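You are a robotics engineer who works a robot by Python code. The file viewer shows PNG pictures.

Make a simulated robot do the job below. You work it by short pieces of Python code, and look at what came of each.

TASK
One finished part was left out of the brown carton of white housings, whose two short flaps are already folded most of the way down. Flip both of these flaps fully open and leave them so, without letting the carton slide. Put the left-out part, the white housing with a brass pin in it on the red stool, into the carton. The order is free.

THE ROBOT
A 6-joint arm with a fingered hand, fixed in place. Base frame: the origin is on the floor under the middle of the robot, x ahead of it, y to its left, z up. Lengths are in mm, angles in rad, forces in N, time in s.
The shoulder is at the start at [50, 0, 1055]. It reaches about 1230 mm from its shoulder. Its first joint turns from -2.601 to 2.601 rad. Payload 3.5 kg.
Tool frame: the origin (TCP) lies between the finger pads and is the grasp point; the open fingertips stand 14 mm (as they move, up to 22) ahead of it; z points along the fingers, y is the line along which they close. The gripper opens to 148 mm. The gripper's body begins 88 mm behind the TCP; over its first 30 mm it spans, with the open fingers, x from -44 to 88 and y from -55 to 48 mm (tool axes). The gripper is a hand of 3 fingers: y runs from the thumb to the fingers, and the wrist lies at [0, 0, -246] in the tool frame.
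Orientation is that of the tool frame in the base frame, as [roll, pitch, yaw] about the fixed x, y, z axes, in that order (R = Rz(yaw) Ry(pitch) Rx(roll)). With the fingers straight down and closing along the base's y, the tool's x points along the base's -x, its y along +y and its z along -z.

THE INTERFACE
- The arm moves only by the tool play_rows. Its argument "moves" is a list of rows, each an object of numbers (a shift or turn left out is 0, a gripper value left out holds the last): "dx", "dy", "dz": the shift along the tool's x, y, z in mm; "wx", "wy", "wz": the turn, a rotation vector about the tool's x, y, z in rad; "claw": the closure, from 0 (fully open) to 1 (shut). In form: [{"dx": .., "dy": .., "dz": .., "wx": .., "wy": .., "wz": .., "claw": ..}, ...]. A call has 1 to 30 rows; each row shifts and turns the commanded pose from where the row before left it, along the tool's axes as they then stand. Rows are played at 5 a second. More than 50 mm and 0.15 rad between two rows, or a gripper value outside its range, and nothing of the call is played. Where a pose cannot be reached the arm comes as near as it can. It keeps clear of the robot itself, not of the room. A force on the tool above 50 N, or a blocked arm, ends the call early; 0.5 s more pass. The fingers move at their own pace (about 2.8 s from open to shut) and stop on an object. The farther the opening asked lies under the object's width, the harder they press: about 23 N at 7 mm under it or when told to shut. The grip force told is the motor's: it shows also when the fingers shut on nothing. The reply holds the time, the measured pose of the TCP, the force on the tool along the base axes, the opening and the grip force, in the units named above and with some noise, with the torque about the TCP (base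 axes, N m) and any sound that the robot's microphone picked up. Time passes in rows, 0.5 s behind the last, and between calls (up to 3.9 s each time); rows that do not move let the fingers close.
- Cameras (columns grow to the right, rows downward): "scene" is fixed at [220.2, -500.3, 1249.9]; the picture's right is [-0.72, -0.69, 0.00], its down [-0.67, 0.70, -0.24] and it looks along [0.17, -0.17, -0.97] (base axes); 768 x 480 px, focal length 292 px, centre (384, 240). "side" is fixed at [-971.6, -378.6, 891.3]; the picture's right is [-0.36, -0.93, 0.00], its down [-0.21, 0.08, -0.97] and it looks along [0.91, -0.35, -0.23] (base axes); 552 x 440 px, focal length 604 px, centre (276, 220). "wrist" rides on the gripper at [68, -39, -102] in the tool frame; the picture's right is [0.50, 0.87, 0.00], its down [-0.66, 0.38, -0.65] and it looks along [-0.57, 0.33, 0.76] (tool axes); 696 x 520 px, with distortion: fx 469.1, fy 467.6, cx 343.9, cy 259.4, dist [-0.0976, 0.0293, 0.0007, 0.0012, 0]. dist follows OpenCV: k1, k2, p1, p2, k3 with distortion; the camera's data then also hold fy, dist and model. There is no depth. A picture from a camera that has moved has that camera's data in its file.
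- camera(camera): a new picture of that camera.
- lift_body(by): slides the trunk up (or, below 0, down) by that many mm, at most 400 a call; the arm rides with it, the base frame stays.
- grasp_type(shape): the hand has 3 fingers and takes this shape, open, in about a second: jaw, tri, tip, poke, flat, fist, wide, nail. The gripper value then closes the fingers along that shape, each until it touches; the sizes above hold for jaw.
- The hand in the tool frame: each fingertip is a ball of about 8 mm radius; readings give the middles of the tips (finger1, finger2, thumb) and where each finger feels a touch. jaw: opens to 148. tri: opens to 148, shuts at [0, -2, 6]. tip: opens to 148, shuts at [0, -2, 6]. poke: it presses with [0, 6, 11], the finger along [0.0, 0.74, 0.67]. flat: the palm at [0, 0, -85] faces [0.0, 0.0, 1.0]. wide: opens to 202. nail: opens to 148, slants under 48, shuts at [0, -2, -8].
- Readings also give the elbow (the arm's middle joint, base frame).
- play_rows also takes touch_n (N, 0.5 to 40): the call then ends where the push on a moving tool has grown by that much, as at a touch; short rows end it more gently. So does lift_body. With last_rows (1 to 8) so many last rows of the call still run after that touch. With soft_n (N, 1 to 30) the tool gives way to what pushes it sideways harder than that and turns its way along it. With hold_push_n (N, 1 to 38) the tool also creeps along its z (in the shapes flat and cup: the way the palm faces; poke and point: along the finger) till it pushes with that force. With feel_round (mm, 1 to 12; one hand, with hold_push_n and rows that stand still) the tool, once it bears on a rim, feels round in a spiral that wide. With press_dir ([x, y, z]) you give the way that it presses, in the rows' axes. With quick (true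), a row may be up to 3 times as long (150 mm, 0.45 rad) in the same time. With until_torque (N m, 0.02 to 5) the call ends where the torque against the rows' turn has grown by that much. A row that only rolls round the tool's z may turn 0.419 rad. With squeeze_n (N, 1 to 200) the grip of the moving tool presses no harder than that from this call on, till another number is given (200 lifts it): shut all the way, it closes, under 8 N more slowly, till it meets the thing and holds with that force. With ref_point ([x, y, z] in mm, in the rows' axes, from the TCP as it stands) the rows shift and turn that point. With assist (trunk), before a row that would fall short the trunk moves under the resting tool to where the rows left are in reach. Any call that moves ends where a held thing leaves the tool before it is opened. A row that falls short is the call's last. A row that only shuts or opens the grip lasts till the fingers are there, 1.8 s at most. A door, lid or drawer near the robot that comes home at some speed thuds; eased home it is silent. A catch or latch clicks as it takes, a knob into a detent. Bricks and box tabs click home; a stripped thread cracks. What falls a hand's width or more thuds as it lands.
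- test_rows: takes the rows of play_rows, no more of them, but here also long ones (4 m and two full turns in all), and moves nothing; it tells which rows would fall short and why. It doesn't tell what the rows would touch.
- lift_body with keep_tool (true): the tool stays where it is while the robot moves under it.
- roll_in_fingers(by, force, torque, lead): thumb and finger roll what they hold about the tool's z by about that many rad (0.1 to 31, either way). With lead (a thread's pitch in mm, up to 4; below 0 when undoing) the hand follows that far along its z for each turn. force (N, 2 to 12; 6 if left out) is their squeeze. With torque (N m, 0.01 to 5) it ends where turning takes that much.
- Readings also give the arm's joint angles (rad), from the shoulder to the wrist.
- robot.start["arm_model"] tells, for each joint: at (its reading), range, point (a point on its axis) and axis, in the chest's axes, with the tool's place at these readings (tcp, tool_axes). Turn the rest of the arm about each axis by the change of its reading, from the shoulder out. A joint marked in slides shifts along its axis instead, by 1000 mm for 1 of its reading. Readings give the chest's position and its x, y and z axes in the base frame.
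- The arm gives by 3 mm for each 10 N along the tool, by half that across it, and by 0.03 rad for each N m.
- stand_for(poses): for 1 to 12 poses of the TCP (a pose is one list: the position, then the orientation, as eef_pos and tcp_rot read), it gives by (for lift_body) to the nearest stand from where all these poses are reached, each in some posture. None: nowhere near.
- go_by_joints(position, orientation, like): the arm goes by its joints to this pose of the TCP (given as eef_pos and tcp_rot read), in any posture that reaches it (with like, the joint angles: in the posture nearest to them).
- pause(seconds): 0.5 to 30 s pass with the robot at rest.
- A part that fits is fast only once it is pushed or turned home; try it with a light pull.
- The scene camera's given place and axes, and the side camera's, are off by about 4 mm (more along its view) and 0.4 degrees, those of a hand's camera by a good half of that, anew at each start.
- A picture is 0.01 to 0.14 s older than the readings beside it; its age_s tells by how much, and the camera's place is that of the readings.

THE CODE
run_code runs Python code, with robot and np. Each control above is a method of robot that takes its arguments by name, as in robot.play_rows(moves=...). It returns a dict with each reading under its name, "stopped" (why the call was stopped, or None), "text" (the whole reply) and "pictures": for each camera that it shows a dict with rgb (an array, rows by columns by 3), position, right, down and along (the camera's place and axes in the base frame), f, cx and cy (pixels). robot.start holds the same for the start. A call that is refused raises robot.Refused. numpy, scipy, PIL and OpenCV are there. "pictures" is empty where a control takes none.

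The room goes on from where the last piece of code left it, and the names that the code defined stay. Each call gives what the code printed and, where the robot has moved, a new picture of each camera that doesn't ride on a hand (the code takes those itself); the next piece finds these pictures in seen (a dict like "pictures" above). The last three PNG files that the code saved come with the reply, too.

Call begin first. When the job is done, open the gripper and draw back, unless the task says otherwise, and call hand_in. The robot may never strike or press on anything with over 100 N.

Request:
begin()

```text
The code runs in /workdir/runs/start0.
clock: 0.0
eef_pos: [625.8, -622.3, 808.9]
tcp_rot: [3.141, 0.0, -3.14]
force: [0.1, -0.1, -0.1]
ft_torque: [0.0, -0.01, 0.0]
grip_width: 147.8
grip_force: 0.0
shape: jaw
fingertips: [[71.4, 41.4, 5.4], [-70.5, 41.7, 5.7], [0.4, -81.6, 6.8]]
joint angles: [0.826, 0.0, 0.171, 0.237, 0.0, -1.571, -2.396]
elbow: [558.0, -551.1, 1055.4]
trunk travel left (down, up): [-570.0, 400.0]
chest position: [0.2, -0.7, 1055.7]
chest axes: [[1.0, 0.0002, 0.0], [-0.0002, 1.0, 0.0001], [0.0, -0.0001, 1.0]]
at 0 s; pictures: scene, side
```

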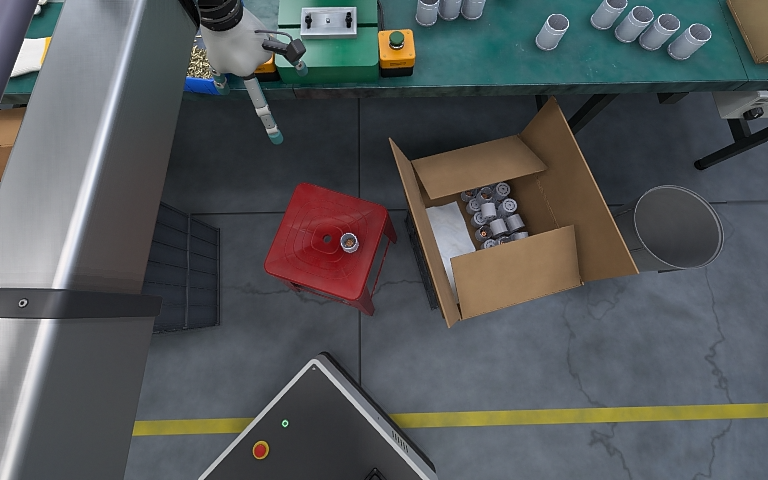

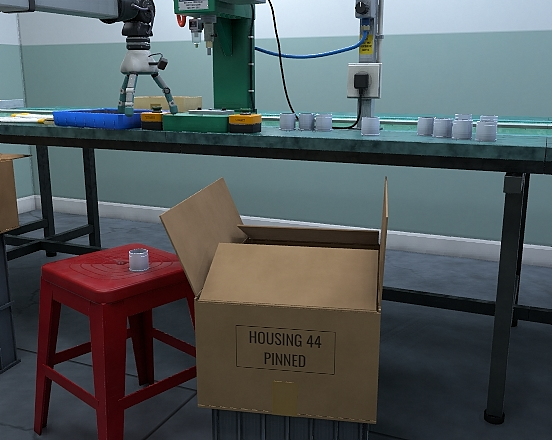

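```python
import numpy as np, cv2
from PIL import Image
s=robot.start
for k,v in s.items():
    if k not in('pictures','text'): print(k,v)
for c,p in s['pictures'].items():
    print(c,{k:v for k,v in p.items() if k!='rgb'})
def save(p,name,box=None,scale=2):
    im=Image.fromarray(p['rgb'] if isinstance(p,dict) else p)
    if box: im=im.crop(box)
    im=im.resize((int(im.width*scale),int(im.height*scale)),Image.LANCZOS)
    im.save(name)
save(s['pictures']['scene'],'a.png',(240,70,680,350),3)
save(s['pictures']['side'],'b.png',(0,140,440,440),3)
w=robot.camera(camera='wrist')
print({k:v for k,v in w['pictures']['wrist'].items() if k!='rgb'})
save(w['pictures']['wrist'],'c.png',None,1.5)
```

```text
stopped None
clock 0.0
eef_pos [625.8, -622.3, 808.9]
tcp_rot [3.141, 0.0, -3.14]
force [0.1, -0.1, -0.1]
ft_torque [0.0, -0.01, 0.0]
grip_width 147.8
grip_force 0.0
shape jaw
fingertips [[71.4, 41.4, 5.4], [-70.5, 41.7, 5.7], [0.4, -81.6, 6.8]]
joint angles [0.826, 0.0, 0.171, 0.237, 0.0, -1.571, -2.396]
elbow [558.0, -551.1, 1055.4]
trunk travel left (down, up) [-570.0, 400.0]
chest position [0.2, -0.7, 1055.7]
chest axes [[1.0, 0.0002, 0.0], [-0.0002, 1.0, 0.0001], [0.0, -0.0001, 1.0]]
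arm_model {'at': [0.82554, 0.0, 0.17139, 0.23667, -0.00017, -1.5708, -2.39651], 'range': [[-2.56563, 2.56563], [0.0, 0.0], [0.0, 0.27925], [0.0, 0.27925], [-2.86234, 2.86234], [-2.00713, 2.00713], [-3.00197, 3.00197]], 'point': [[50.0, 0.1, -109.9], [50.0, 0.1, 0.1], [383.3, -361.1, 0.1], [557.3, -549.7, 0.1], [557.3, -549.7, 0.1], [625.1, -623.2, 0.1], [625.1, -623.2, -64.9]], 'axis': [[0.0, -0.0001, -1.0], [0.0, 0.0, 0.0], [0.6782, -0.7349, 0.0001], [0.6782, -0.7349, 0.0001], [0.6782, -0.7349, 0.0001], [-0.7349, -0.6782, 0.0001], [-0.0001, -0.0001, -1.0]], 'slides': [False, False, True, True, False, False, False], 'tcp': [625.1, -623.2, -245.6], 'tool_axes': [[-1.0, -0.0002, 0.0001], [-0.0002, 1.0, -0.0001], [-0.0001, -0.0001, -1.0]]}
scene {'position': array([ 220.2, -500.3, 1249.9]), 'right': array([-0.7234, -0.6905,  0.    ]), 'down': array([-0.67  ,  0.7019, -0.2415]), 'along': array([ 0.1667, -0.1747, -0.9704]), 'f': 291.5, 'cx': 384.0, 'cy': 240.0, 'age_s': 0.107}
wrist {'position': array([ 556.7, -661.4,  910.1]), 'right': array([-0.4985,  0.8669, -0.0011]), 'down': array([0.6553, 0.3777, 0.6542]), 'along': array([ 0.5675,  0.3254, -0.7563]), 'f': 469.1, 'cx': 343.9, 'cy': 259.4, 'fy': 467.6, 'dist': array([-0.0976,  0.0293,  0.0007,  0.0012,  0.    ]), 'model': 'radial', 'age_s': 0.09}
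side {'position': array([-971.6, -378.6,  891.3]), 'right': array([-0.3572, -0.934 ,  0.    ]), 'down': array([-0.2111,  0.0807, -0.9741]), 'along': array([ 0.9099, -0.348 , -0.226 ]), 'f': 604.4, 'cx': 276.0, 'cy': 220.0, 'age_s': 0.109}
{'position': array([ 556.7, -661.4,  910.1]), 'right': array([-0.4985,  0.8669, -0.0011]), 'down': array([0.6553, 0.3777, 0.6542]), 'along': array([ 0.5675,  0.3254, -0.7563]), 'f': 469.1, 'cx': 343.9, 'cy': 259.4, 'fy': 467.6, 'dist': array([-0.0976,  0.0293,  0.0007,  0.0012,  0.    ]), 'model': 'radial', 'age_s': 0.09}
at 0 s; pictures: a.png, b.png, c.png
```

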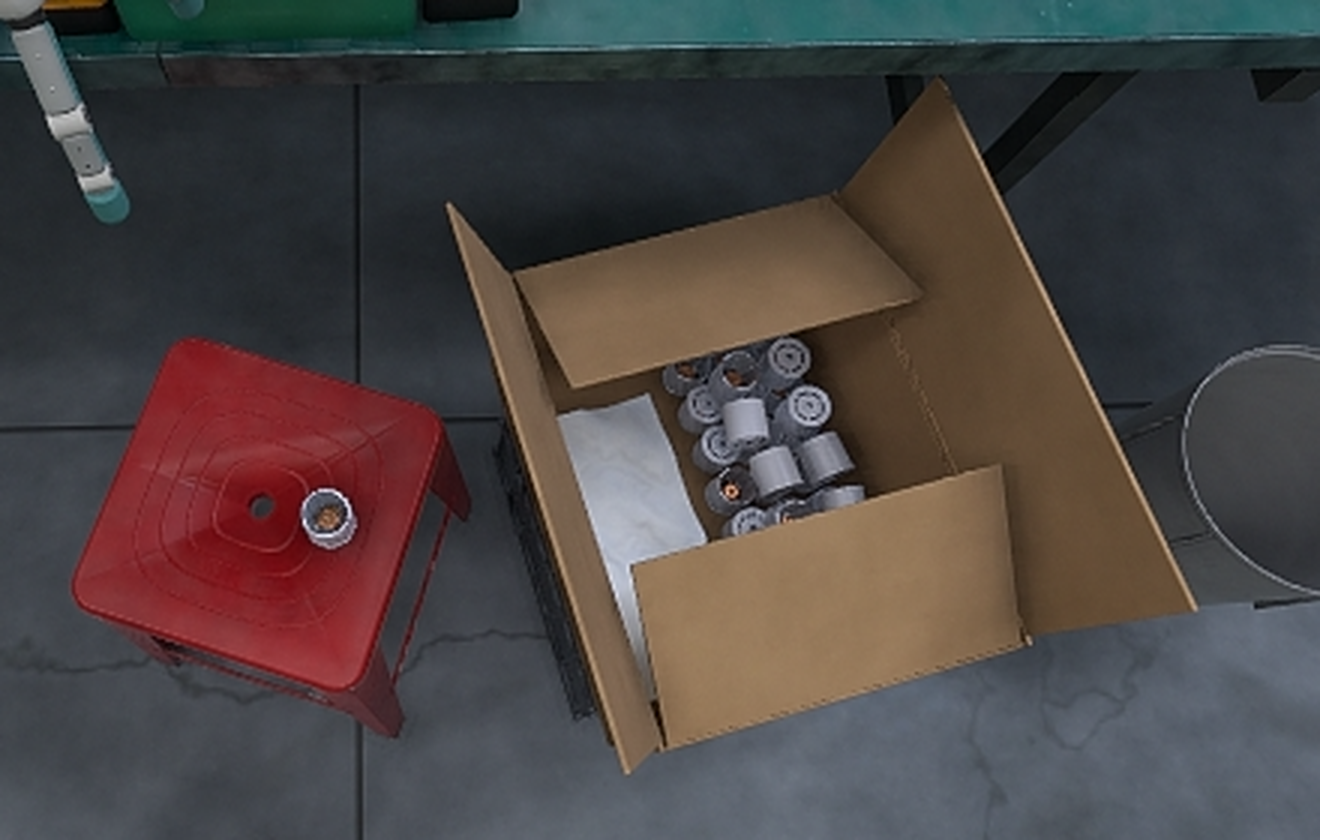

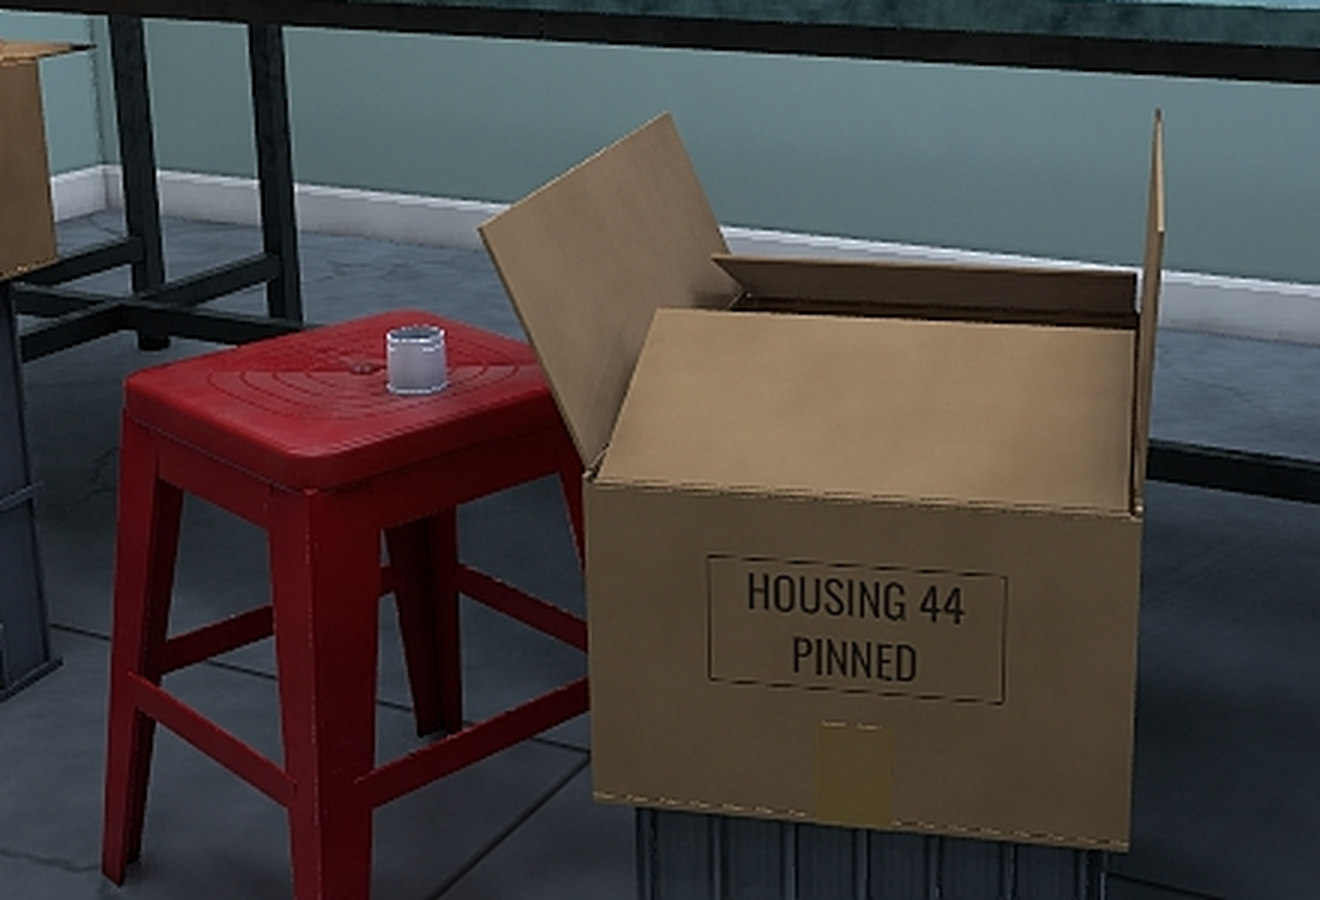

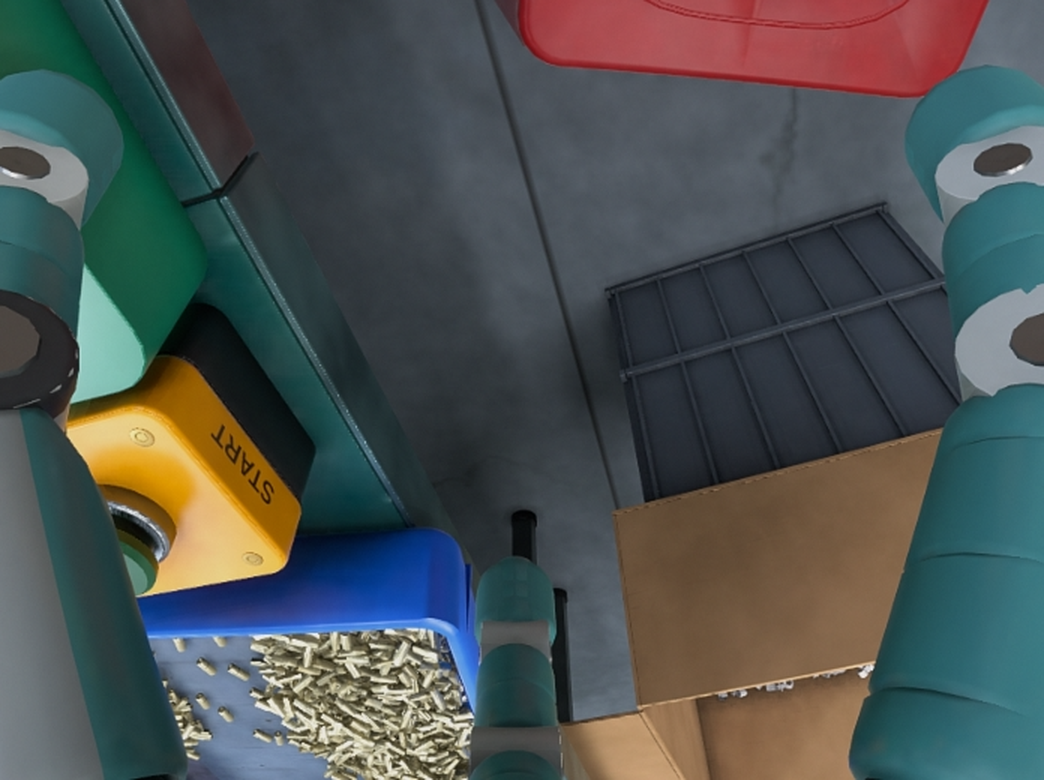

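```python
from scipy.spatial.transform import Rotation as Rot
np.set_printoptions(precision=1,suppress=True)
def ray(p,u,v):
    if 'dist' in p:
        K=np.array([[p['f'],0,p['cx']],[0,p['fy'],p['cy']],[0,0,1]])
        x,y=cv2.undistortPoints(np.array([[[u,v]]],float),K,np.array(p['dist'],float))[0,0]
    else:
        x=(u-p['cx'])/p['f'];y=(v-p['cy'])/p['f']
    d=np.array(p['along'])+x*np.array(p['right'])+y*np.array(p['down'])
    return np.array(p['position'],float),d/np.linalg.norm(d)
def tri(*rs):
    A=np.zeros((3,3));b=np.zeros(3)
    for o,d in rs:
        M=np.eye(3)-np.outer(d,d);A+=M;b+=M@o
    x=np.linalg.solve(A,b)
    return x,[float(round(np.linalg.norm(np.cross(x-o,d)),1)) for o,d in rs]
def proj(p,X):
    X=np.atleast_2d(np.array(X,float))-np.array(p['position'])
    c=np.stack([X@p['right'],X@p['down'],X@p['along']],1)
    x=c[:,0]/c[:,2];y=c[:,1]/c[:,2]
    if 'dist' in p:
        k1,k2,p1,p2,k3=p['dist'];r2=x*x+y*y;f=1+k1*r2+k2*r2*r2
        x,y=x*f+2*p1*x*y+p2*(r2+2*x*x),y*f+p1*(r2+2*y*y)+2*p2*x*y
    return np.stack([p['cx']+p['f']*x,p['cy']+p.get('fy',p['f'])*y],1)
def onz(r,z):
    o,d=r;return o+d*(z-o[2])/d[2]
S0=s['pictures']['scene'];D0=s['pictures']['side']
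pts={'nearHingeL':((663,750),(597,478)),'nearHingeR':((1025,643),(1130,510)),'nearFreeL':((633,565),(659,309)),'nearFreeR':((1001,465),(1135,328)),
'farHingeL':((514,272),(748,292)),'farHingeR':((833,195),(1135,312)),'farFreeL':((573,388),(712,256)),'farFreeR':((921,297),(1135,273)),
'LtipNear':((627,772),(480,228)),'LtipFar':((448,203),(668,113)),'RtipNear':((1196,610),(1163,232)),'RtipFar':((940,78),(1158,110)),'housTop':((328,513),(416,333))}
P={}
for k,(a,b) in pts.items():
    x,e=tri(ray(S0,240+a[0]/3,70+a[1]/3),ray(D0,b[0]/3,140+b[1]/3));P[k]=x;print(k,x,e)
print(s['text'])
```

```text
nearHingeL [  68.1 -621.8  494.5] [1.6, 1.6]
nearHingeR [ -98.8 -902.2  495.7] [0.3, 0.3]
nearFreeL [ 191.4 -700.4  564.4] [1.1, 1.1]
nearFreeR [  26.8 -974.3  565.2] [1.9, 1.9]
farHingeL [ 454.  -854.   498.7] [3.5, 3.5]
farHingeR [  285.7 -1132.3   496.7] [2.0, 2.0]
farFreeL [ 325.3 -780.1  564.7] [1.0, 1.0]
farFreeR [  163.3 -1054.2   563.1] [2.0, 2.0]
LtipNear [ 108.  -566.8  649.6] [1.7, 1.7]
LtipFar [ 482.8 -792.2  651.7] [1.0, 1.0]
RtipNear [-100.5 -913.9  661.6] [2.0, 2.0]
RtipFar [  273.3 -1136.    664.7] [0.9, 0.9]
housTop [ 413.4 -567.2  501.5] [2.6, 2.6]
clock: 0.0
eef_pos: [625.8, -622.3, 808.9]
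tcp_rot: [3.141, 0.0, -3.14]
force: [0.1, -0.1, -0.1]
ft_torque: [0.0, -0.01, 0.0]
grip_width: 147.8
grip_force: 0.0
shape: jaw
fingertips: [[71.4, 41.4, 5.4], [-70.5, 41.7, 5.7], [0.4, -81.6, 6.8]]
joint angles: [0.826, 0.0, 0.171, 0.237, 0.0, -1.571, -2.396]
elbow: [558.0, -551.1, 1055.4]
trunk travel left (down, up): [-570.0, 400.0]
chest position: [0.2, -0.7, 1055.7]
chest axes: [[1.0, 0.0002, 0.0], [-0.0002, 1.0, 0.0001], [0.0, -0.0001, 1.0]]
at 0 s; pictures: none, as the robot has not moved
```

```python
# bench
print(tri(ray(S0,557,22),ray(D0,370,119)))
print(tri(ray(S0,397,38),ray(D0,245,110)))
for z in (730,750,770):
    print(z,[onz(ray(S0,u,v),z) for u,v in ((230,89),(420,87),(700,82))])
for rows in ([{'dz':30}],[{'dz':60}],[{'dz':150}],[{'dz':-30}],[{'dz':-60}],[{'dz':-150}]):
    print(rows,robot.test_rows(moves=rows)['text'])
save(s['pictures']['side'],'b.png',(0,0,552,220),2.5)
save(s['pictures']['scene'],'a.png',(160,0,768,160),2.5)
```

```text
(array([  356.9, -1135.6,   797.2]), [0.4, 0.4])
(array([ 543.9, -873.1,  815.5]), [1.1, 1.1])
730 [array([ 771.2, -607. ,  730. ]), array([ 484.6, -887.5,  730. ]), array([   62.7, -1307.7,   730. ])]
750 [array([ 750. , -602.9,  750. ]), array([ 474.4, -872.6,  750. ]), array([   68.7, -1276.6,   750. ])]
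770 [array([ 728.8, -598.8,  770. ]), array([ 464.2, -857.8,  770. ]), array([   74.8, -1245.5,   770. ])]
[{'dz': 30}] would fall short: row 1 (row 1: the arm can't take that pose from this posture; short by 30.0 mm and 0.0 rad; no clear posture reaches the last pose from here; with assist the robot looks for a place from which the rows are in reach)
fingertips at the last pose, as now bent (base frame): [[554.0, -582.0, 773.0], [696.0, -582.0, 773.0], [625.0, -705.0, 773.0]]
[{'dz': 60}] would fall short: row 1 (row 1: the arm can't take that pose from this posture; short by 60.0 mm and 0.0 rad; no clear posture reaches the last pose from here; with assist the robot looks for a place from which the rows are in reach)
fingertips at the last pose, as now bent (base frame): [[554.0, -582.0, 743.0], [696.0, -582.0, 743.0], [625.0, -705.0, 743.0]]
[{'dz': 150}] would fall short: row 1 (row 1: the arm can't take that pose from this posture; short by 150.0 mm and 0.0 rad; the last pose is in reach with the trunk moved by -150.0 mm; with assist the robot looks for a place from which the rows are in reach)
fingertips at the last pose, as now bent (base frame): [[554.0, -582.0, 653.0], [696.0, -582.0, 653.0], [625.0, -705.0, 653.0]]
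[{'dz': -30}] would fall short: row 1 (row 1: the arm can't take that pose from this posture; short by 30.0 mm and 0.0 rad; no clear posture reaches the last pose from here; with assist the robot looks for a place from which the rows are in reach)
fingertips at the last pose, as now bent (base frame): [[554.0, -582.0, 833.0], [696.0, -582.0, 833.0], [625.0, -705.0, 833.0]]
[{'dz': -60}] would fall short: row 1 (row 1: the arm can't take that pose from this posture; short by 60.0 mm and 0.0 rad; no clear posture reaches the last pose from here; with assist the robot looks for a place from which the rows are in reach)
fingertips at the last pose, as now bent (base frame): [[554.0, -582.0, 863.0], [696.0, -582.0, 863.0], [625.0, -705.0, 863.0]]
[{'dz': -150}] would fall short: row 1 (row 1: the arm can't take that pose from this posture; short by 150.0 mm and 0.0 rad; the last pose is in reach with the trunk moved by 150.0 mm; with assist the robot looks for a place from which the rows are in reach)
fingertips at the last pose, as now bent (base frame): [[554.0, -582.0, 953.0], [696.0, -582.0, 953.0], [625.0, -705.0, 953.0]]
at 0 s; pictures: scene, side, b.png, a.png
```

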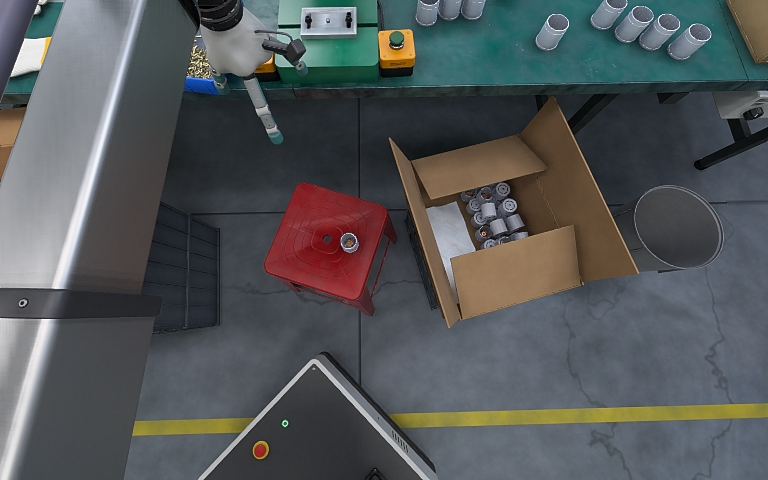

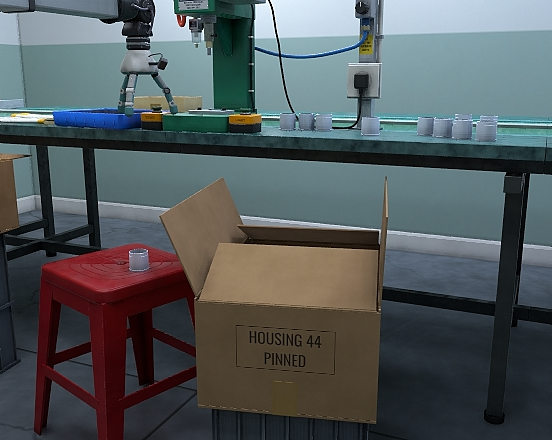

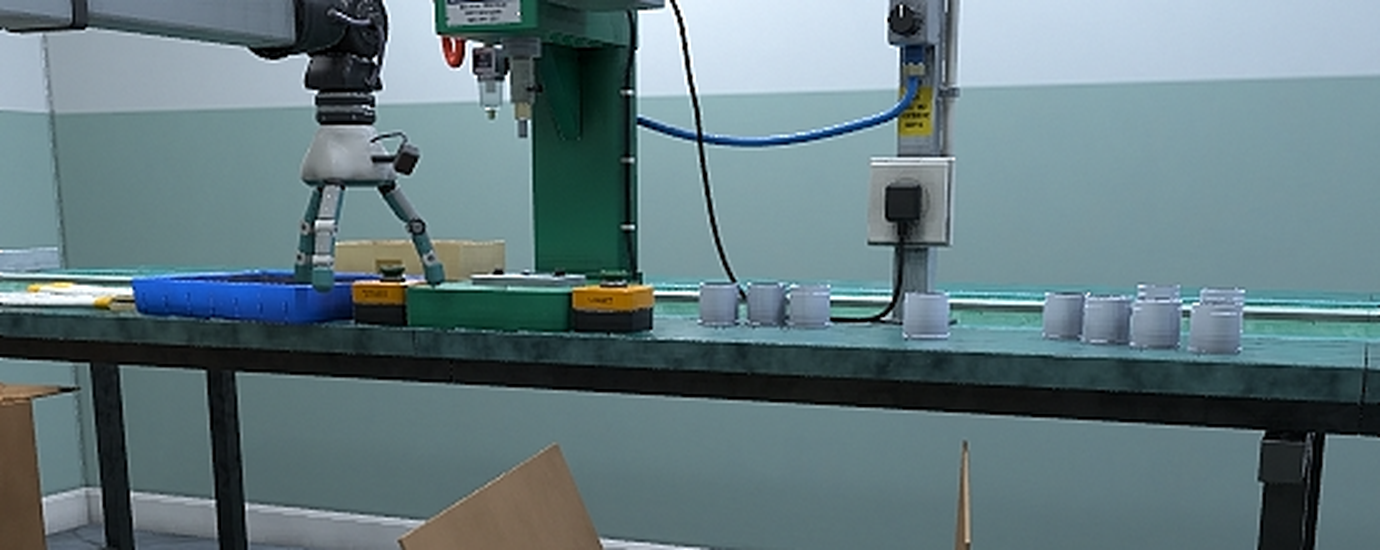

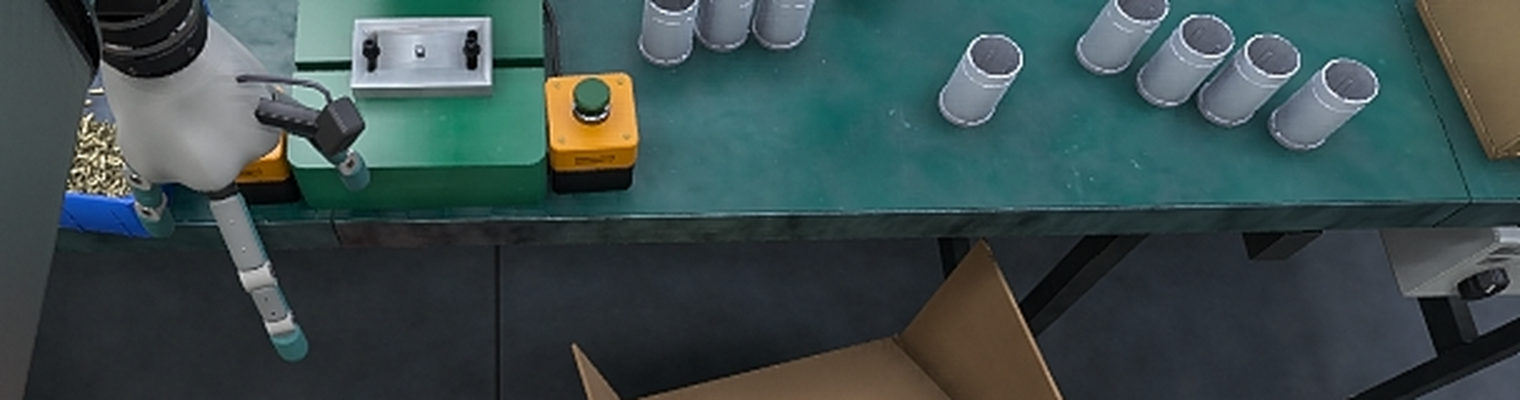

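```python
LW=245.7
last=robot.pause(seconds=0.5)
def pose(r=None):
    r=r or last
    return np.array(r['eef_pos'],float),Rot.from_euler('xyz',r['tcp_rot']).as_matrix()
def wrist(r=None):
    p,R=pose(r);return p-LW*R[:,2]
def show(r=None):
    r=r or last
    print('t',r['clock'],'stop',r['stopped'],'pos',r['eef_pos'],'rot',r['tcp_rot'],'W',wrist(r),'F',r['force'],'T',r['ft_torque'],'grip',r['grip_width'],r['grip_force'],'q',r['joint angles'])
    extra=[l for l in r['text'].split('\n') if l.split(':')[0] not in('clock','eef_pos','tcp_rot','force','ft_torque','grip_width','grip_force','shape','fingertips','joint angles','elbow','trunk travel left (down, up)','chest position','chest axes')]
    if extra: print('   ',extra)
def mkrows(way,step=25,astep=0.08,start=None):
    # way: list of (Wxy,R); wrist height is kept
    p,R=start or pose();W=p-LW*R[:,2];rows=[]
    for Wt,Rt in way:
        Wt=np.array([Wt[0],Wt[1],W[2]]);Rt=R if Rt is None else Rt
        rv=Rot.from_matrix(R.T@Rt).as_rotvec()
        pt=Wt+LW*Rt[:,2]
        n=max(1,int(np.ceil(max(np.linalg.norm(pt-p)*1.1/step,np.linalg.norm(Wt-W)/step,np.linalg.norm(rv)/astep))))
        W0,R0=W.copy(),R.copy()
        for i in range(1,n+1):
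            Wi=W0+(Wt-W0)*i/n;Ri=R0@Rot.from_rotvec(rv*i/n).as_matrix();pi=Wi+LW*Ri[:,2]
            d=R.T@(pi-p);w=Rot.from_matrix(R.T@Ri).as_rotvec()
            rows.append(dict(zip(('dx','dy','dz','wx','wy','wz'),map(float,[*d,*w]))))
            p,R,W=pi,Ri,Wi
    return rows
def play(rows,quiet=False,**kw):
    global last
    for i in range(0,len(rows),30):
        last=robot.play_rows(moves=rows[i:i+30],**kw)
        if not quiet: show()
        if last['stopped']: break
    return last
def goW(Wxy,R=None,step=25,astep=0.08,quiet=False,**kw):
    return play(mkrows([(Wxy,R)],step,astep),quiet=quiet,**kw)
def lift(by,quiet=False,**kw):
    global last
    last=robot.lift_body(by=float(by),**kw)
    if not quiet: show()
    return last
def shape(n):
    global last
    last=robot.grasp_type(shape=n);show();print(last['fingertips'])
def cam(n):
    return robot.camera(camera=n)['pictures'][n]
goW((470,-480))
print(last['text'])
```

```text
t 3.0 stop None pos [469.4, -480.8, 808.8] rot [3.141, 0.0, -3.14] W [ 469.4 -480.9 1054.5] F [0.6, -0.6, -0.3] T [0.0, -0.01, -0.03] grip 147.8 0.0 q [0.852, 0.0, 0.068, 0.129, 0.0, -1.569, -2.424]
    ["joints allow a turn about the tool's z of: [5.411, -0.524]"]
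clock: 3.0
eef_pos: [469.4, -480.8, 808.8]
tcp_rot: [3.141, 0.0, -3.14]
force: [0.6, -0.6, -0.3]
ft_torque: [0.0, -0.01, -0.03]
grip_width: 147.8
grip_force: 0.0
shape: jaw
fingertips: [[71.4, 41.4, 5.4], [-70.5, 41.7, 5.7], [0.4, -81.6, 6.8]]
joint angles: [0.852, 0.0, 0.068, 0.129, 0.0, -1.569, -2.424]
elbow: [404.8, -403.2, 1055.1]
joints allow a turn about the tool's z of: [5.411, -0.524]
trunk travel left (down, up): [-570.0, 400.0]
chest position: [0.3, -0.8, 1055.7]
chest axes: [[1.0, 0.0, -0.0001], [0.0, 1.0, 0.0002], [0.0001, -0.0002, 1.0]]
at 3 s; pictures: scene, side
```

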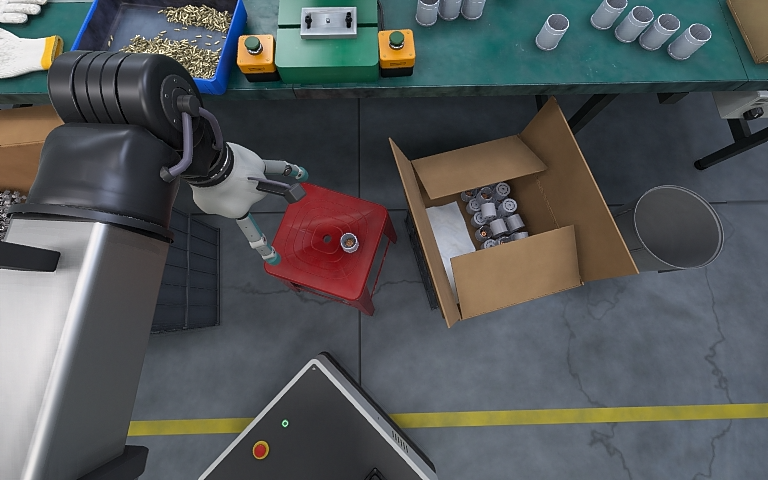

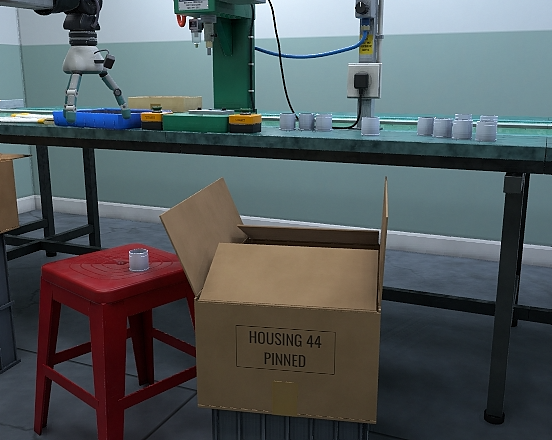

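```python
def Rz(a): return Rot.from_euler('z',a,degrees=True).as_matrix()
Rdown=np.array([[-1,0,0],[0,1,0],[0,0,-1.]])
def Rtool(yaw=0,tilt=0,tdir=0):
    # yaw about vertical (0: tool y along base y), then tilt (deg) of the fingers toward heading tdir
    ax=np.array([np.sin(np.radians(tdir)),-np.cos(np.radians(tdir)),0])
    return Rot.from_rotvec(ax*np.radians(tilt)).as_matrix()@Rz(yaw)@Rdown
print(Rtool(0,30,0)[:,2])
goW((190,-690),Rtool(-120),step=35,astep=0.1)
w1=cam('wrist');save(w1,'c.png',None,2)
```

```text
[ 0.5  0.  -0.9]
t 7.7 stop None pos [190.9, -688.7, 808.7] rot [-3.141, 0.0, 1.04] W [ 191.  -688.8 1054.4] F [0.1, -0.1, 0.6] T [0.01, -0.03, 0.02] grip 147.8 0.0 q [1.37, 0.0, 0.103, 0.161, 0.0, -1.573, -0.841]
    ["joints allow a turn about the tool's z of: [3.84, -2.094]"]
at 8 s; pictures: scene, side, c.png
```

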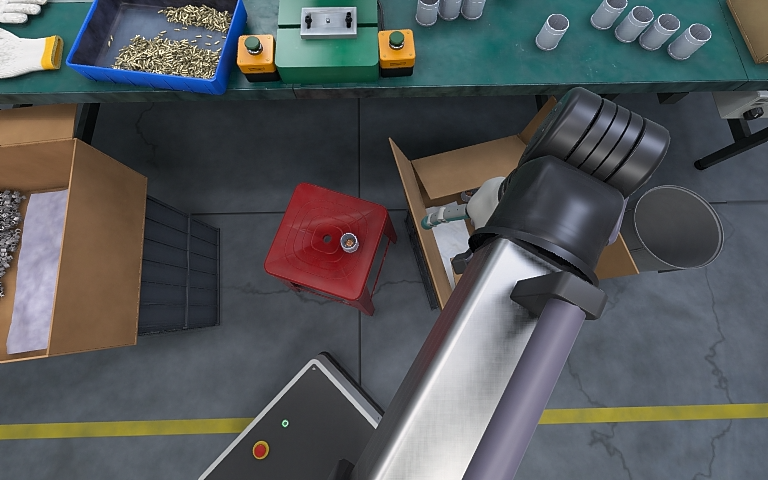

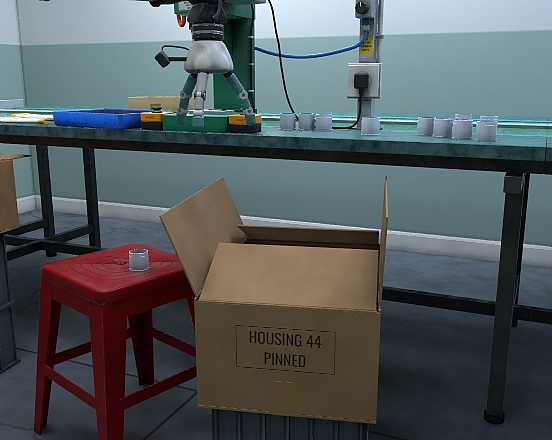

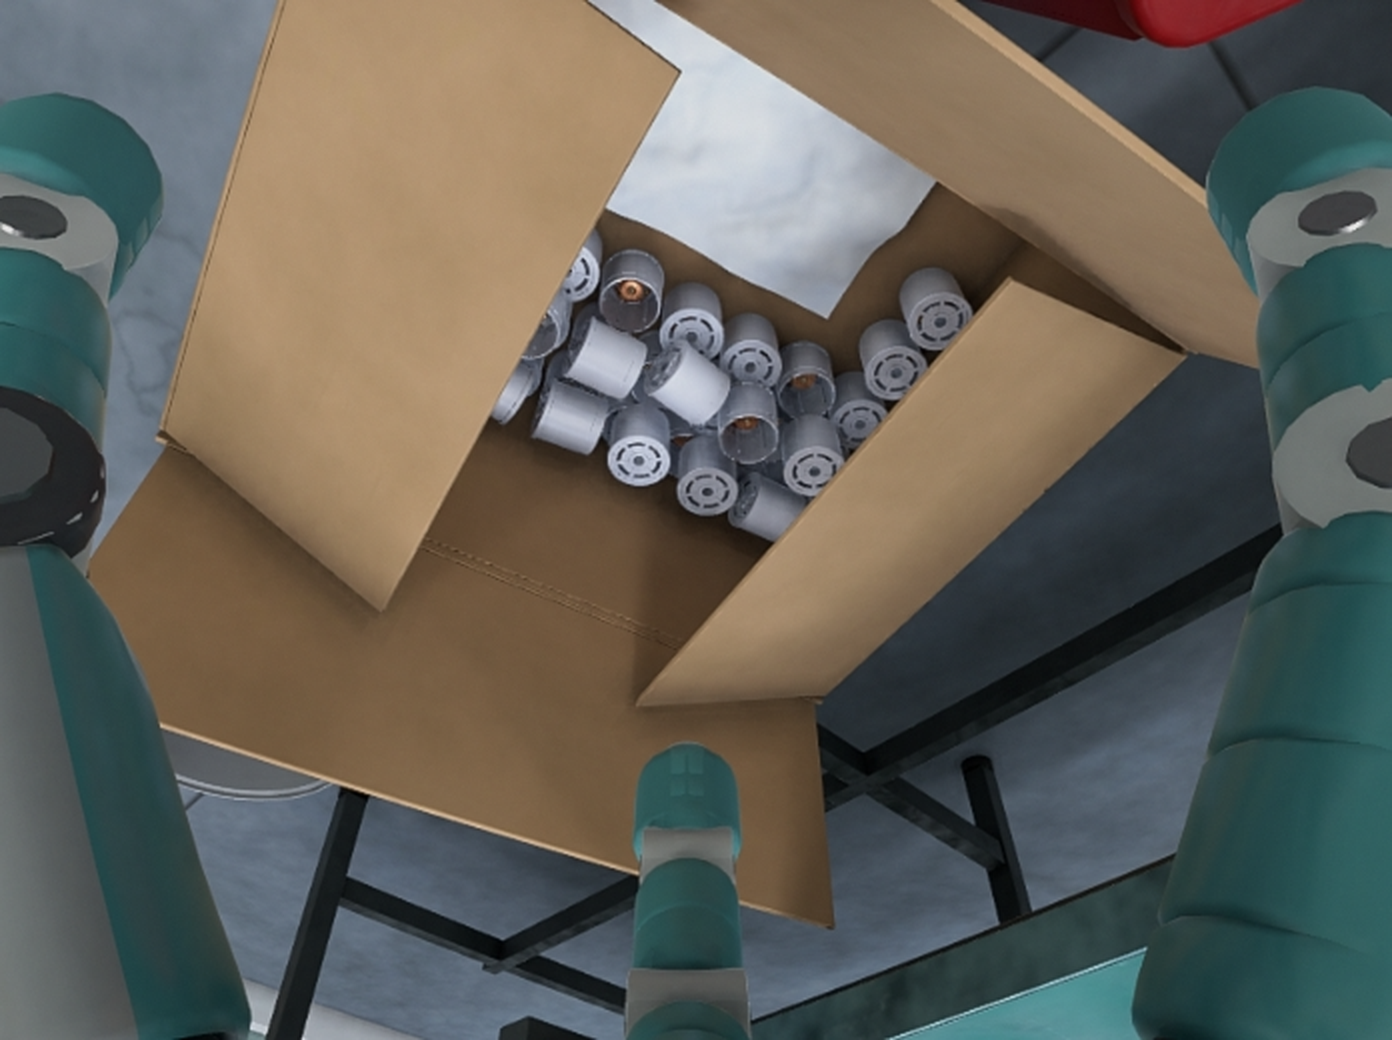

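```python
wp={'nearFreeL':(680,71),'nearFreeR':(383,611),'farFreeL':(1010,278),'farFreeR':(637,705),'farHingeL':(1186,351),'farHingeR':(820,699),'nearHingeR':(163,430),'RtipFar':(833,927)}
for k,c in wp.items():
    a,b=pts[k]
    x,e=tri(ray(S0,240+a[0]/3,70+a[1]/3),ray(D0,b[0]/3,140+b[1]/3),ray(w1,c[0]/2,c[1]/2));print(k,x,e,P[k]);P[k]=x
goW((190,-690),Rtool(-90))
ims=[]
for sh in ('poke','flat','fist','jaw'):
    shape(sh)
    if sh=='jaw':
        play([{'claw':1.0}]);play([{'claw':1.0}]*6);print(last['fingertips'])
    d=cam('side');ims.append(d['rgb'][0:150,140:280])
save(np.concatenate(ims,1),'a.png',None,3)
```

```text
nearFreeL [ 189.3 -699.5  564.9] [2.6, 0.7, 2.3] [ 191.4 -700.4  564.4]
nearFreeR [  25.6 -973.1  565. ] [1.9, 2.6, 2.2] [  26.8 -974.3  565.2]
farFreeL [ 323.  -779.3  564.6] [2.7, 0.9, 2.8] [ 325.3 -780.1  564.7]
farFreeR [  161.  -1053.    563.7] [3.3, 1.9, 2.5] [  163.3 -1054.2   563.1]
farHingeL [ 450.9 -852.7  498.2] [5.3, 2.9, 4.3] [ 454.  -854.   498.7]
farHingeR [  283.4 -1131.3   497.4] [2.8, 2.3, 2.4] [  285.7 -1132.3   496.7]
nearHingeR [-100.5 -900.3  496.3] [2.5, 1.0, 2.8] [ -98.8 -902.2  495.7]
RtipFar [  272.7 -1135.6   663.7] [0.8, 1.9, 2.1] [  273.3 -1136.    664.7]
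t 9.3 stop None pos [189.8, -690.1, 809.3] rot [3.141, -0.004, 1.574] W [ 189.7 -691.1 1055. ] F [-0.6, 0.2, 0.7] T [-0.03, -0.01, 0.01] grip 147.8 0.2 q [1.37, 0.0, 0.105, 0.161, 0.0, -1.574, -1.374]
    ["joints allow a turn about the tool's z of: [4.363, -1.571]"]
t 10.9 stop None pos [189.8, -690.1, 809.2] rot [-3.141, -0.003, 1.57] W [ 189.9 -690.8 1054.9] F [-0.5, 0.4, -0.6] T [0.0, 0.01, -0.03] grip 0.2 0.0 q [1.37, 0.0, 0.105, 0.161, 0.0, -1.574, -1.372]
[[15.5, 9.7, -31.2], [-14.6, 8.8, -31.0], [0.5, 3.3, 4.8]]
t 11.8 stop None pos [189.9, -690.1, 809.2] rot [-3.141, -0.003, 1.57] W [ 190.  -690.8 1054.9] F [0.6, 0.1, -0.6] T [0.05, 0.03, 0.02] grip 0.2 0.2 q [1.37, 0.0, 0.105, 0.161, 0.0, -1.574, -1.372]
[[14.9, 13.1, 14.7], [-15.5, 8.3, 13.6], [0.4, 33.0, -9.6]]
t 12.7 stop None pos [189.8, -690.1, 809.2] rot [-3.141, -0.003, 1.57] W [ 189.9 -690.8 1054.9] F [-0.2, 0.3, -0.2] T [0.0, 0.0, -0.02] grip 0.2 0.0 q [1.37, 0.0, 0.105, 0.161, 0.0, -1.574, -1.372]
[[-17.6, -9.3, -19.9], [14.8, -19.2, -41.1], [0.5, 36.1, -40.0]]
t 13.6 stop None pos [189.9, -690.1, 809.2] rot [-3.141, -0.003, 1.57] W [ 190.  -690.8 1054.9] F [0.7, -0.2, -0.1] T [0.01, 0.01, 0.0] grip 146.8 0.2 q [1.37, 0.0, 0.105, 0.161, 0.0, -1.574, -1.372]
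[[59.6, 33.5, 11.1], [-56.8, 28.6, 11.2], [0.6, -72.2, 9.3]]
t 19.1 stop None pos [189.8, -690.1, 809.2] rot [-3.141, -0.003, 1.57] W [ 189.9 -690.8 1054.9] F [-0.5, 0.1, -1.0] T [0.04, 0.0, -0.02] grip 2.5 0.0 q [1.37, 0.0, 0.105, 0.161, 0.0, -1.574, -1.372]
    ['mean force: [-0.14, 0.01, 0.03]', "joints allow a turn about the tool's z of: [4.363, -1.571]"]
t 20.5 stop None pos [189.8, -690.1, 809.2] rot [-3.141, -0.003, 1.57] W [ 189.9 -690.8 1054.9] F [0.1, -1.2, -0.6] T [0.01, -0.01, 0.0] grip 0.4 22.9 q [1.37, 0.0, 0.105, 0.161, 0.0, -1.574, -1.372]
    ['mean force: [0.25, 0.16, -0.14]', "joints allow a turn about the tool's z of: [4.363, -1.571]"]
[[4.8, 3.0, 5.4], [-5.3, 2.4, 6.3], [0.5, -5.9, 4.8]]
at 21 s; pictures: scene, side, a.png
```

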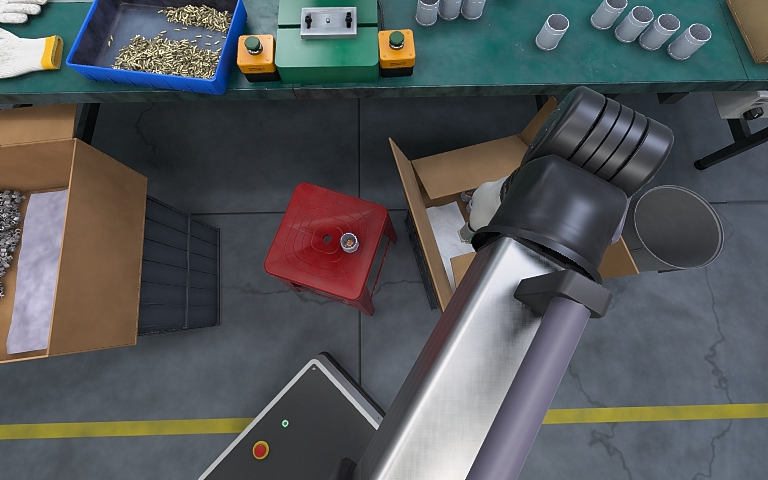

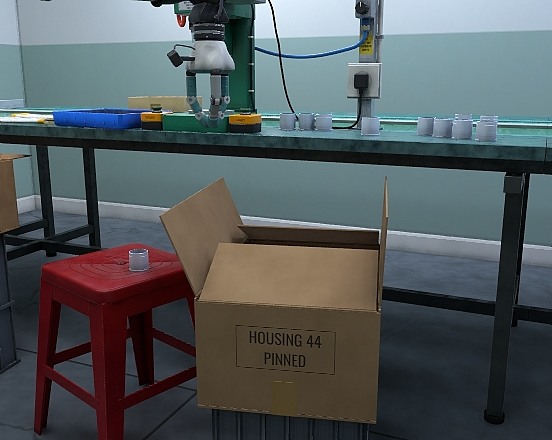

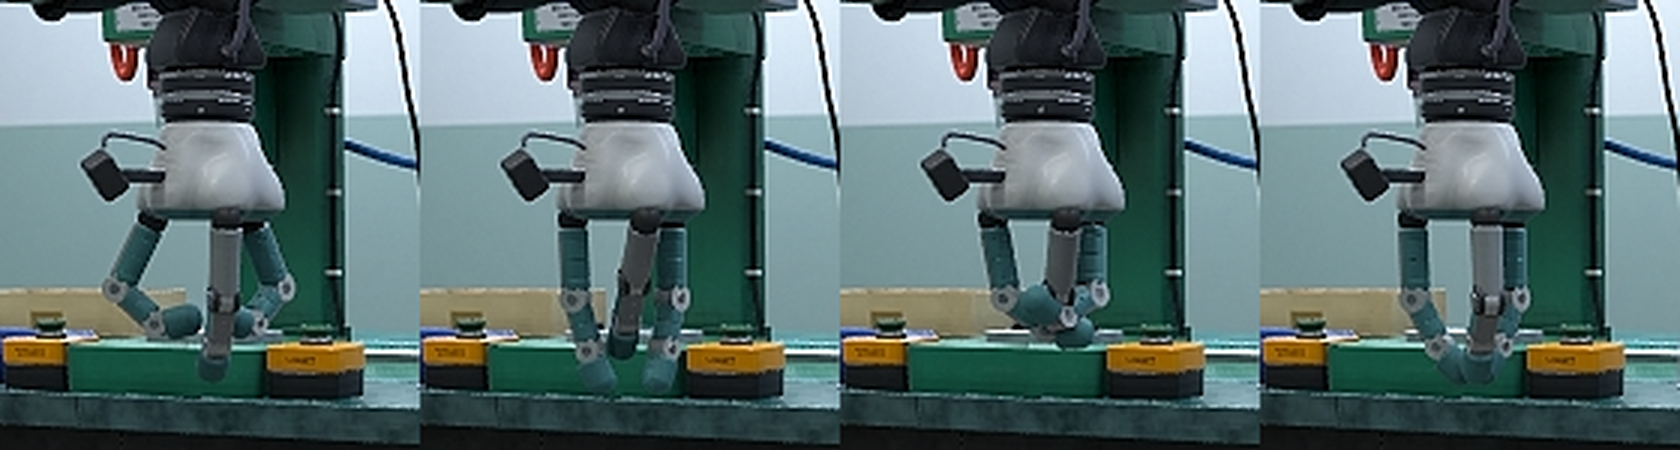

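```python
HnL,HnR,HfL,HfR=P['nearHingeL'],P['nearHingeR'],P['farHingeL'],P['farHingeR']
Hn=(HnL+HnR)/2;Hf=(HfL+HfR)/2
av=Hf-Hn;av[2]=0;Lc=np.linalg.norm(av);av/=Lc;bv=np.array([av[1],-av[0],0]);zv=np.array([0,0,1.])
hA=np.degrees(np.arctan2(av[1],av[0]));print(Hn,Hf,Lc,hA,av*1000,bv*1000)
def cf(x): x=np.array(x)-Hn;return np.array([x@av,x@bv,x[2]+Hn[2]])
def fc(a,b,z): x=Hn+a*av+b*bv;x[2]=z;return x
for k in P: print(k,cf(P[k]))
def tips(r=None):
    r=r or last;p,R=pose(r);return np.array([p+R@np.array(t) for t in r['fingertips']])
play([{'claw':0.4}]+[{}]*3);print(last['fingertips'])
W=fc(290,0,0)
play(mkrows([((180,-760),Rtool(-200)),(W[:2],Rtool(hA-270))],step=30,astep=0.12))
Rn=Rtool(hA-270,30,hA+180)
print(robot.test_rows(moves=mkrows([(W[:2],Rn)]))['text'])
```

```text
[ -16.2 -761.   495.4] [ 367.1 -992.   497.8] 447.5512563993123 -31.066306438147844 [ 856.6 -516.     0. ] [-516.  -856.6    0. ]
nearHingeL [   0.4 -162.8  494.5]
nearHingeR [ -0.4 162.8 496.3]
nearFreeL [ 144.3 -158.8  564.9]
nearFreeR [145.2 160.1 565. ]
farHingeL [ 447.4 -162.6  498.2]
farHingeR [447.7 162.6 497.4]
farFreeL [ 299.9 -159.4  564.6]
farFreeR [302.5 158.6 563.7]
LtipNear [   6.2 -230.5  649.6]
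LtipFar [ 443.5 -230.8  651.7]
RtipNear [  6.7 174.5 661.6]
RtipFar [440.8 171.7 663.7]
housTop [ 268.  -387.8  501.5]
t 22.3 stop None pos [189.8, -690.1, 809.2] rot [-3.141, -0.003, 1.57] W [ 189.9 -690.8 1054.9] F [0.0, 0.1, 0.2] T [-0.05, 0.02, -0.04] grip 88.1 0.0 q [1.37, 0.0, 0.105, 0.161, 0.0, -1.574, -1.372]
    ['mean force: [-0.15, 0.18, -0.04]', "joints allow a turn about the tool's z of: [4.363, -1.571]"]
[[45.2, 25.7, 6.8], [-45.5, 25.3, 5.5], [-0.2, -52.3, 5.5]]
t 28.8 stop None pos [228.5, -900.4, 808.9] rot [3.14, -0.001, -1.986] W [ 229.  -900.3 1054.6] F [0.4, -0.7, -0.6] T [0.0, -0.02, 0.01] grip 88.1 0.1 q [1.374, 0.0, 0.216, 0.262, -0.002, -1.571, 2.185]
    ["joints allow a turn about the tool's z of: [0.698, -5.061]"]
t 29.5 stop None pos [233.0, -910.1, 809.1] rot [3.139, -0.002, -2.106] W [ 233.8 -910.  1054.8] F [0.7, -0.2, 0.1] T [-0.02, -0.01, 0.0] grip 88.1 0.0 q [1.372, 0.0, 0.222, 0.267, -0.002, -1.571, 2.304]
    ["joints allow a turn about the tool's z of: [0.698, -5.236]"]
every row is in reach
fingertips at the last pose, as now bent (base frame): [[82.0, -873.0, 850.0], [129.0, -796.0, 850.0], [163.0, -870.0, 811.0]]
at 30 s; pictures: scene, side
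```

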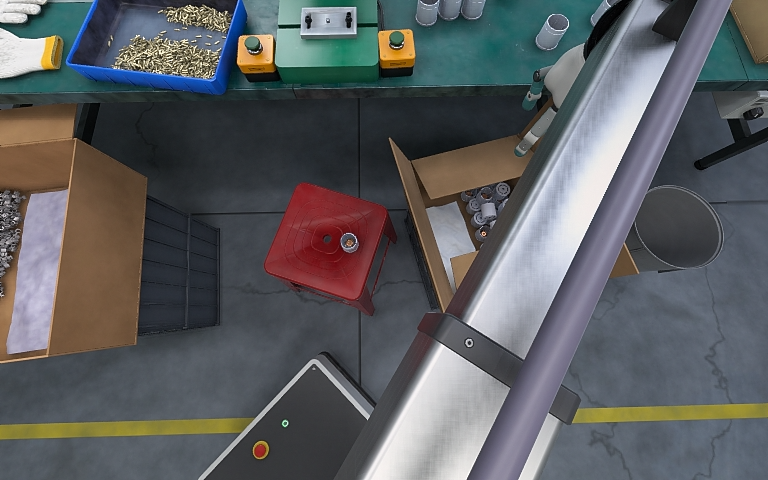

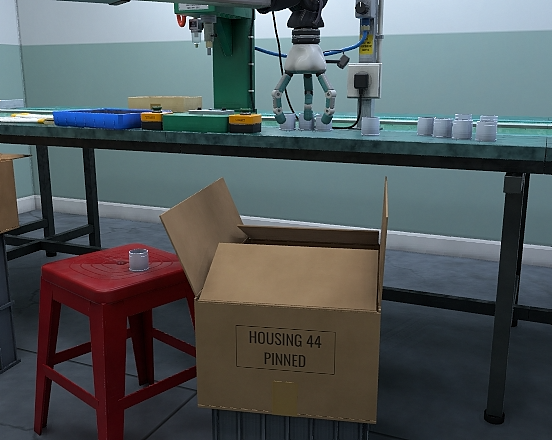

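```python
Rn=Rtool(hA-270,35,hA+180)
# leading tips: tool (±45,25.5,6)
def Wfor(R,a,b,lead=(0,25.5,6)):
    t=fc(a,b,0);return (t-R@(np.array(lead)+np.array([0,0,LW])))[:2]
print(cf(np.r_[Wfor(Rn,170,-20),0]))
goW(Wfor(Rn,170,-20),Rn)
lift(-200)
print([cf(t) for t in tips()])
w=cam('wrist');save(w,'c.png',None,1.5)
d=cam('side');save(d,'b.png',(0,0,480,330),2.5)
```

```text
[335.3 -20.    0. ]
t 31.5 stop None pos [161.0, -843.9, 853.4] rot [2.534, 0.002, -2.109] W [ 281.2 -916.1 1055.1] F [-1.2, 0.4, -0.1] T [0.01, -0.01, 0.02] grip 88.1 0.1 q [1.325, 0.0, 0.23, 0.276, -0.454, -1.986, 2.26]
    ["joints allow a turn about the tool's z of: [0.698, -5.236]"]
t 34.2 stop None pos [160.9, -844.7, 652.8] rot [2.534, 0.002, -2.109] W [ 281.1 -916.9  854.5] F [0.0, 0.6, 0.3] T [-0.05, -0.01, -0.01] grip 88.1 0.0 q [1.325, 0.0, 0.23, 0.276, -0.454, -1.986, 2.258]
[array([170.1,  25.6, 661.8]), array([170.8, -65.1, 662.8]), array([234.7, -20.2, 618.4])]
at 34 s; pictures: scene, side, c.png, b.png
```

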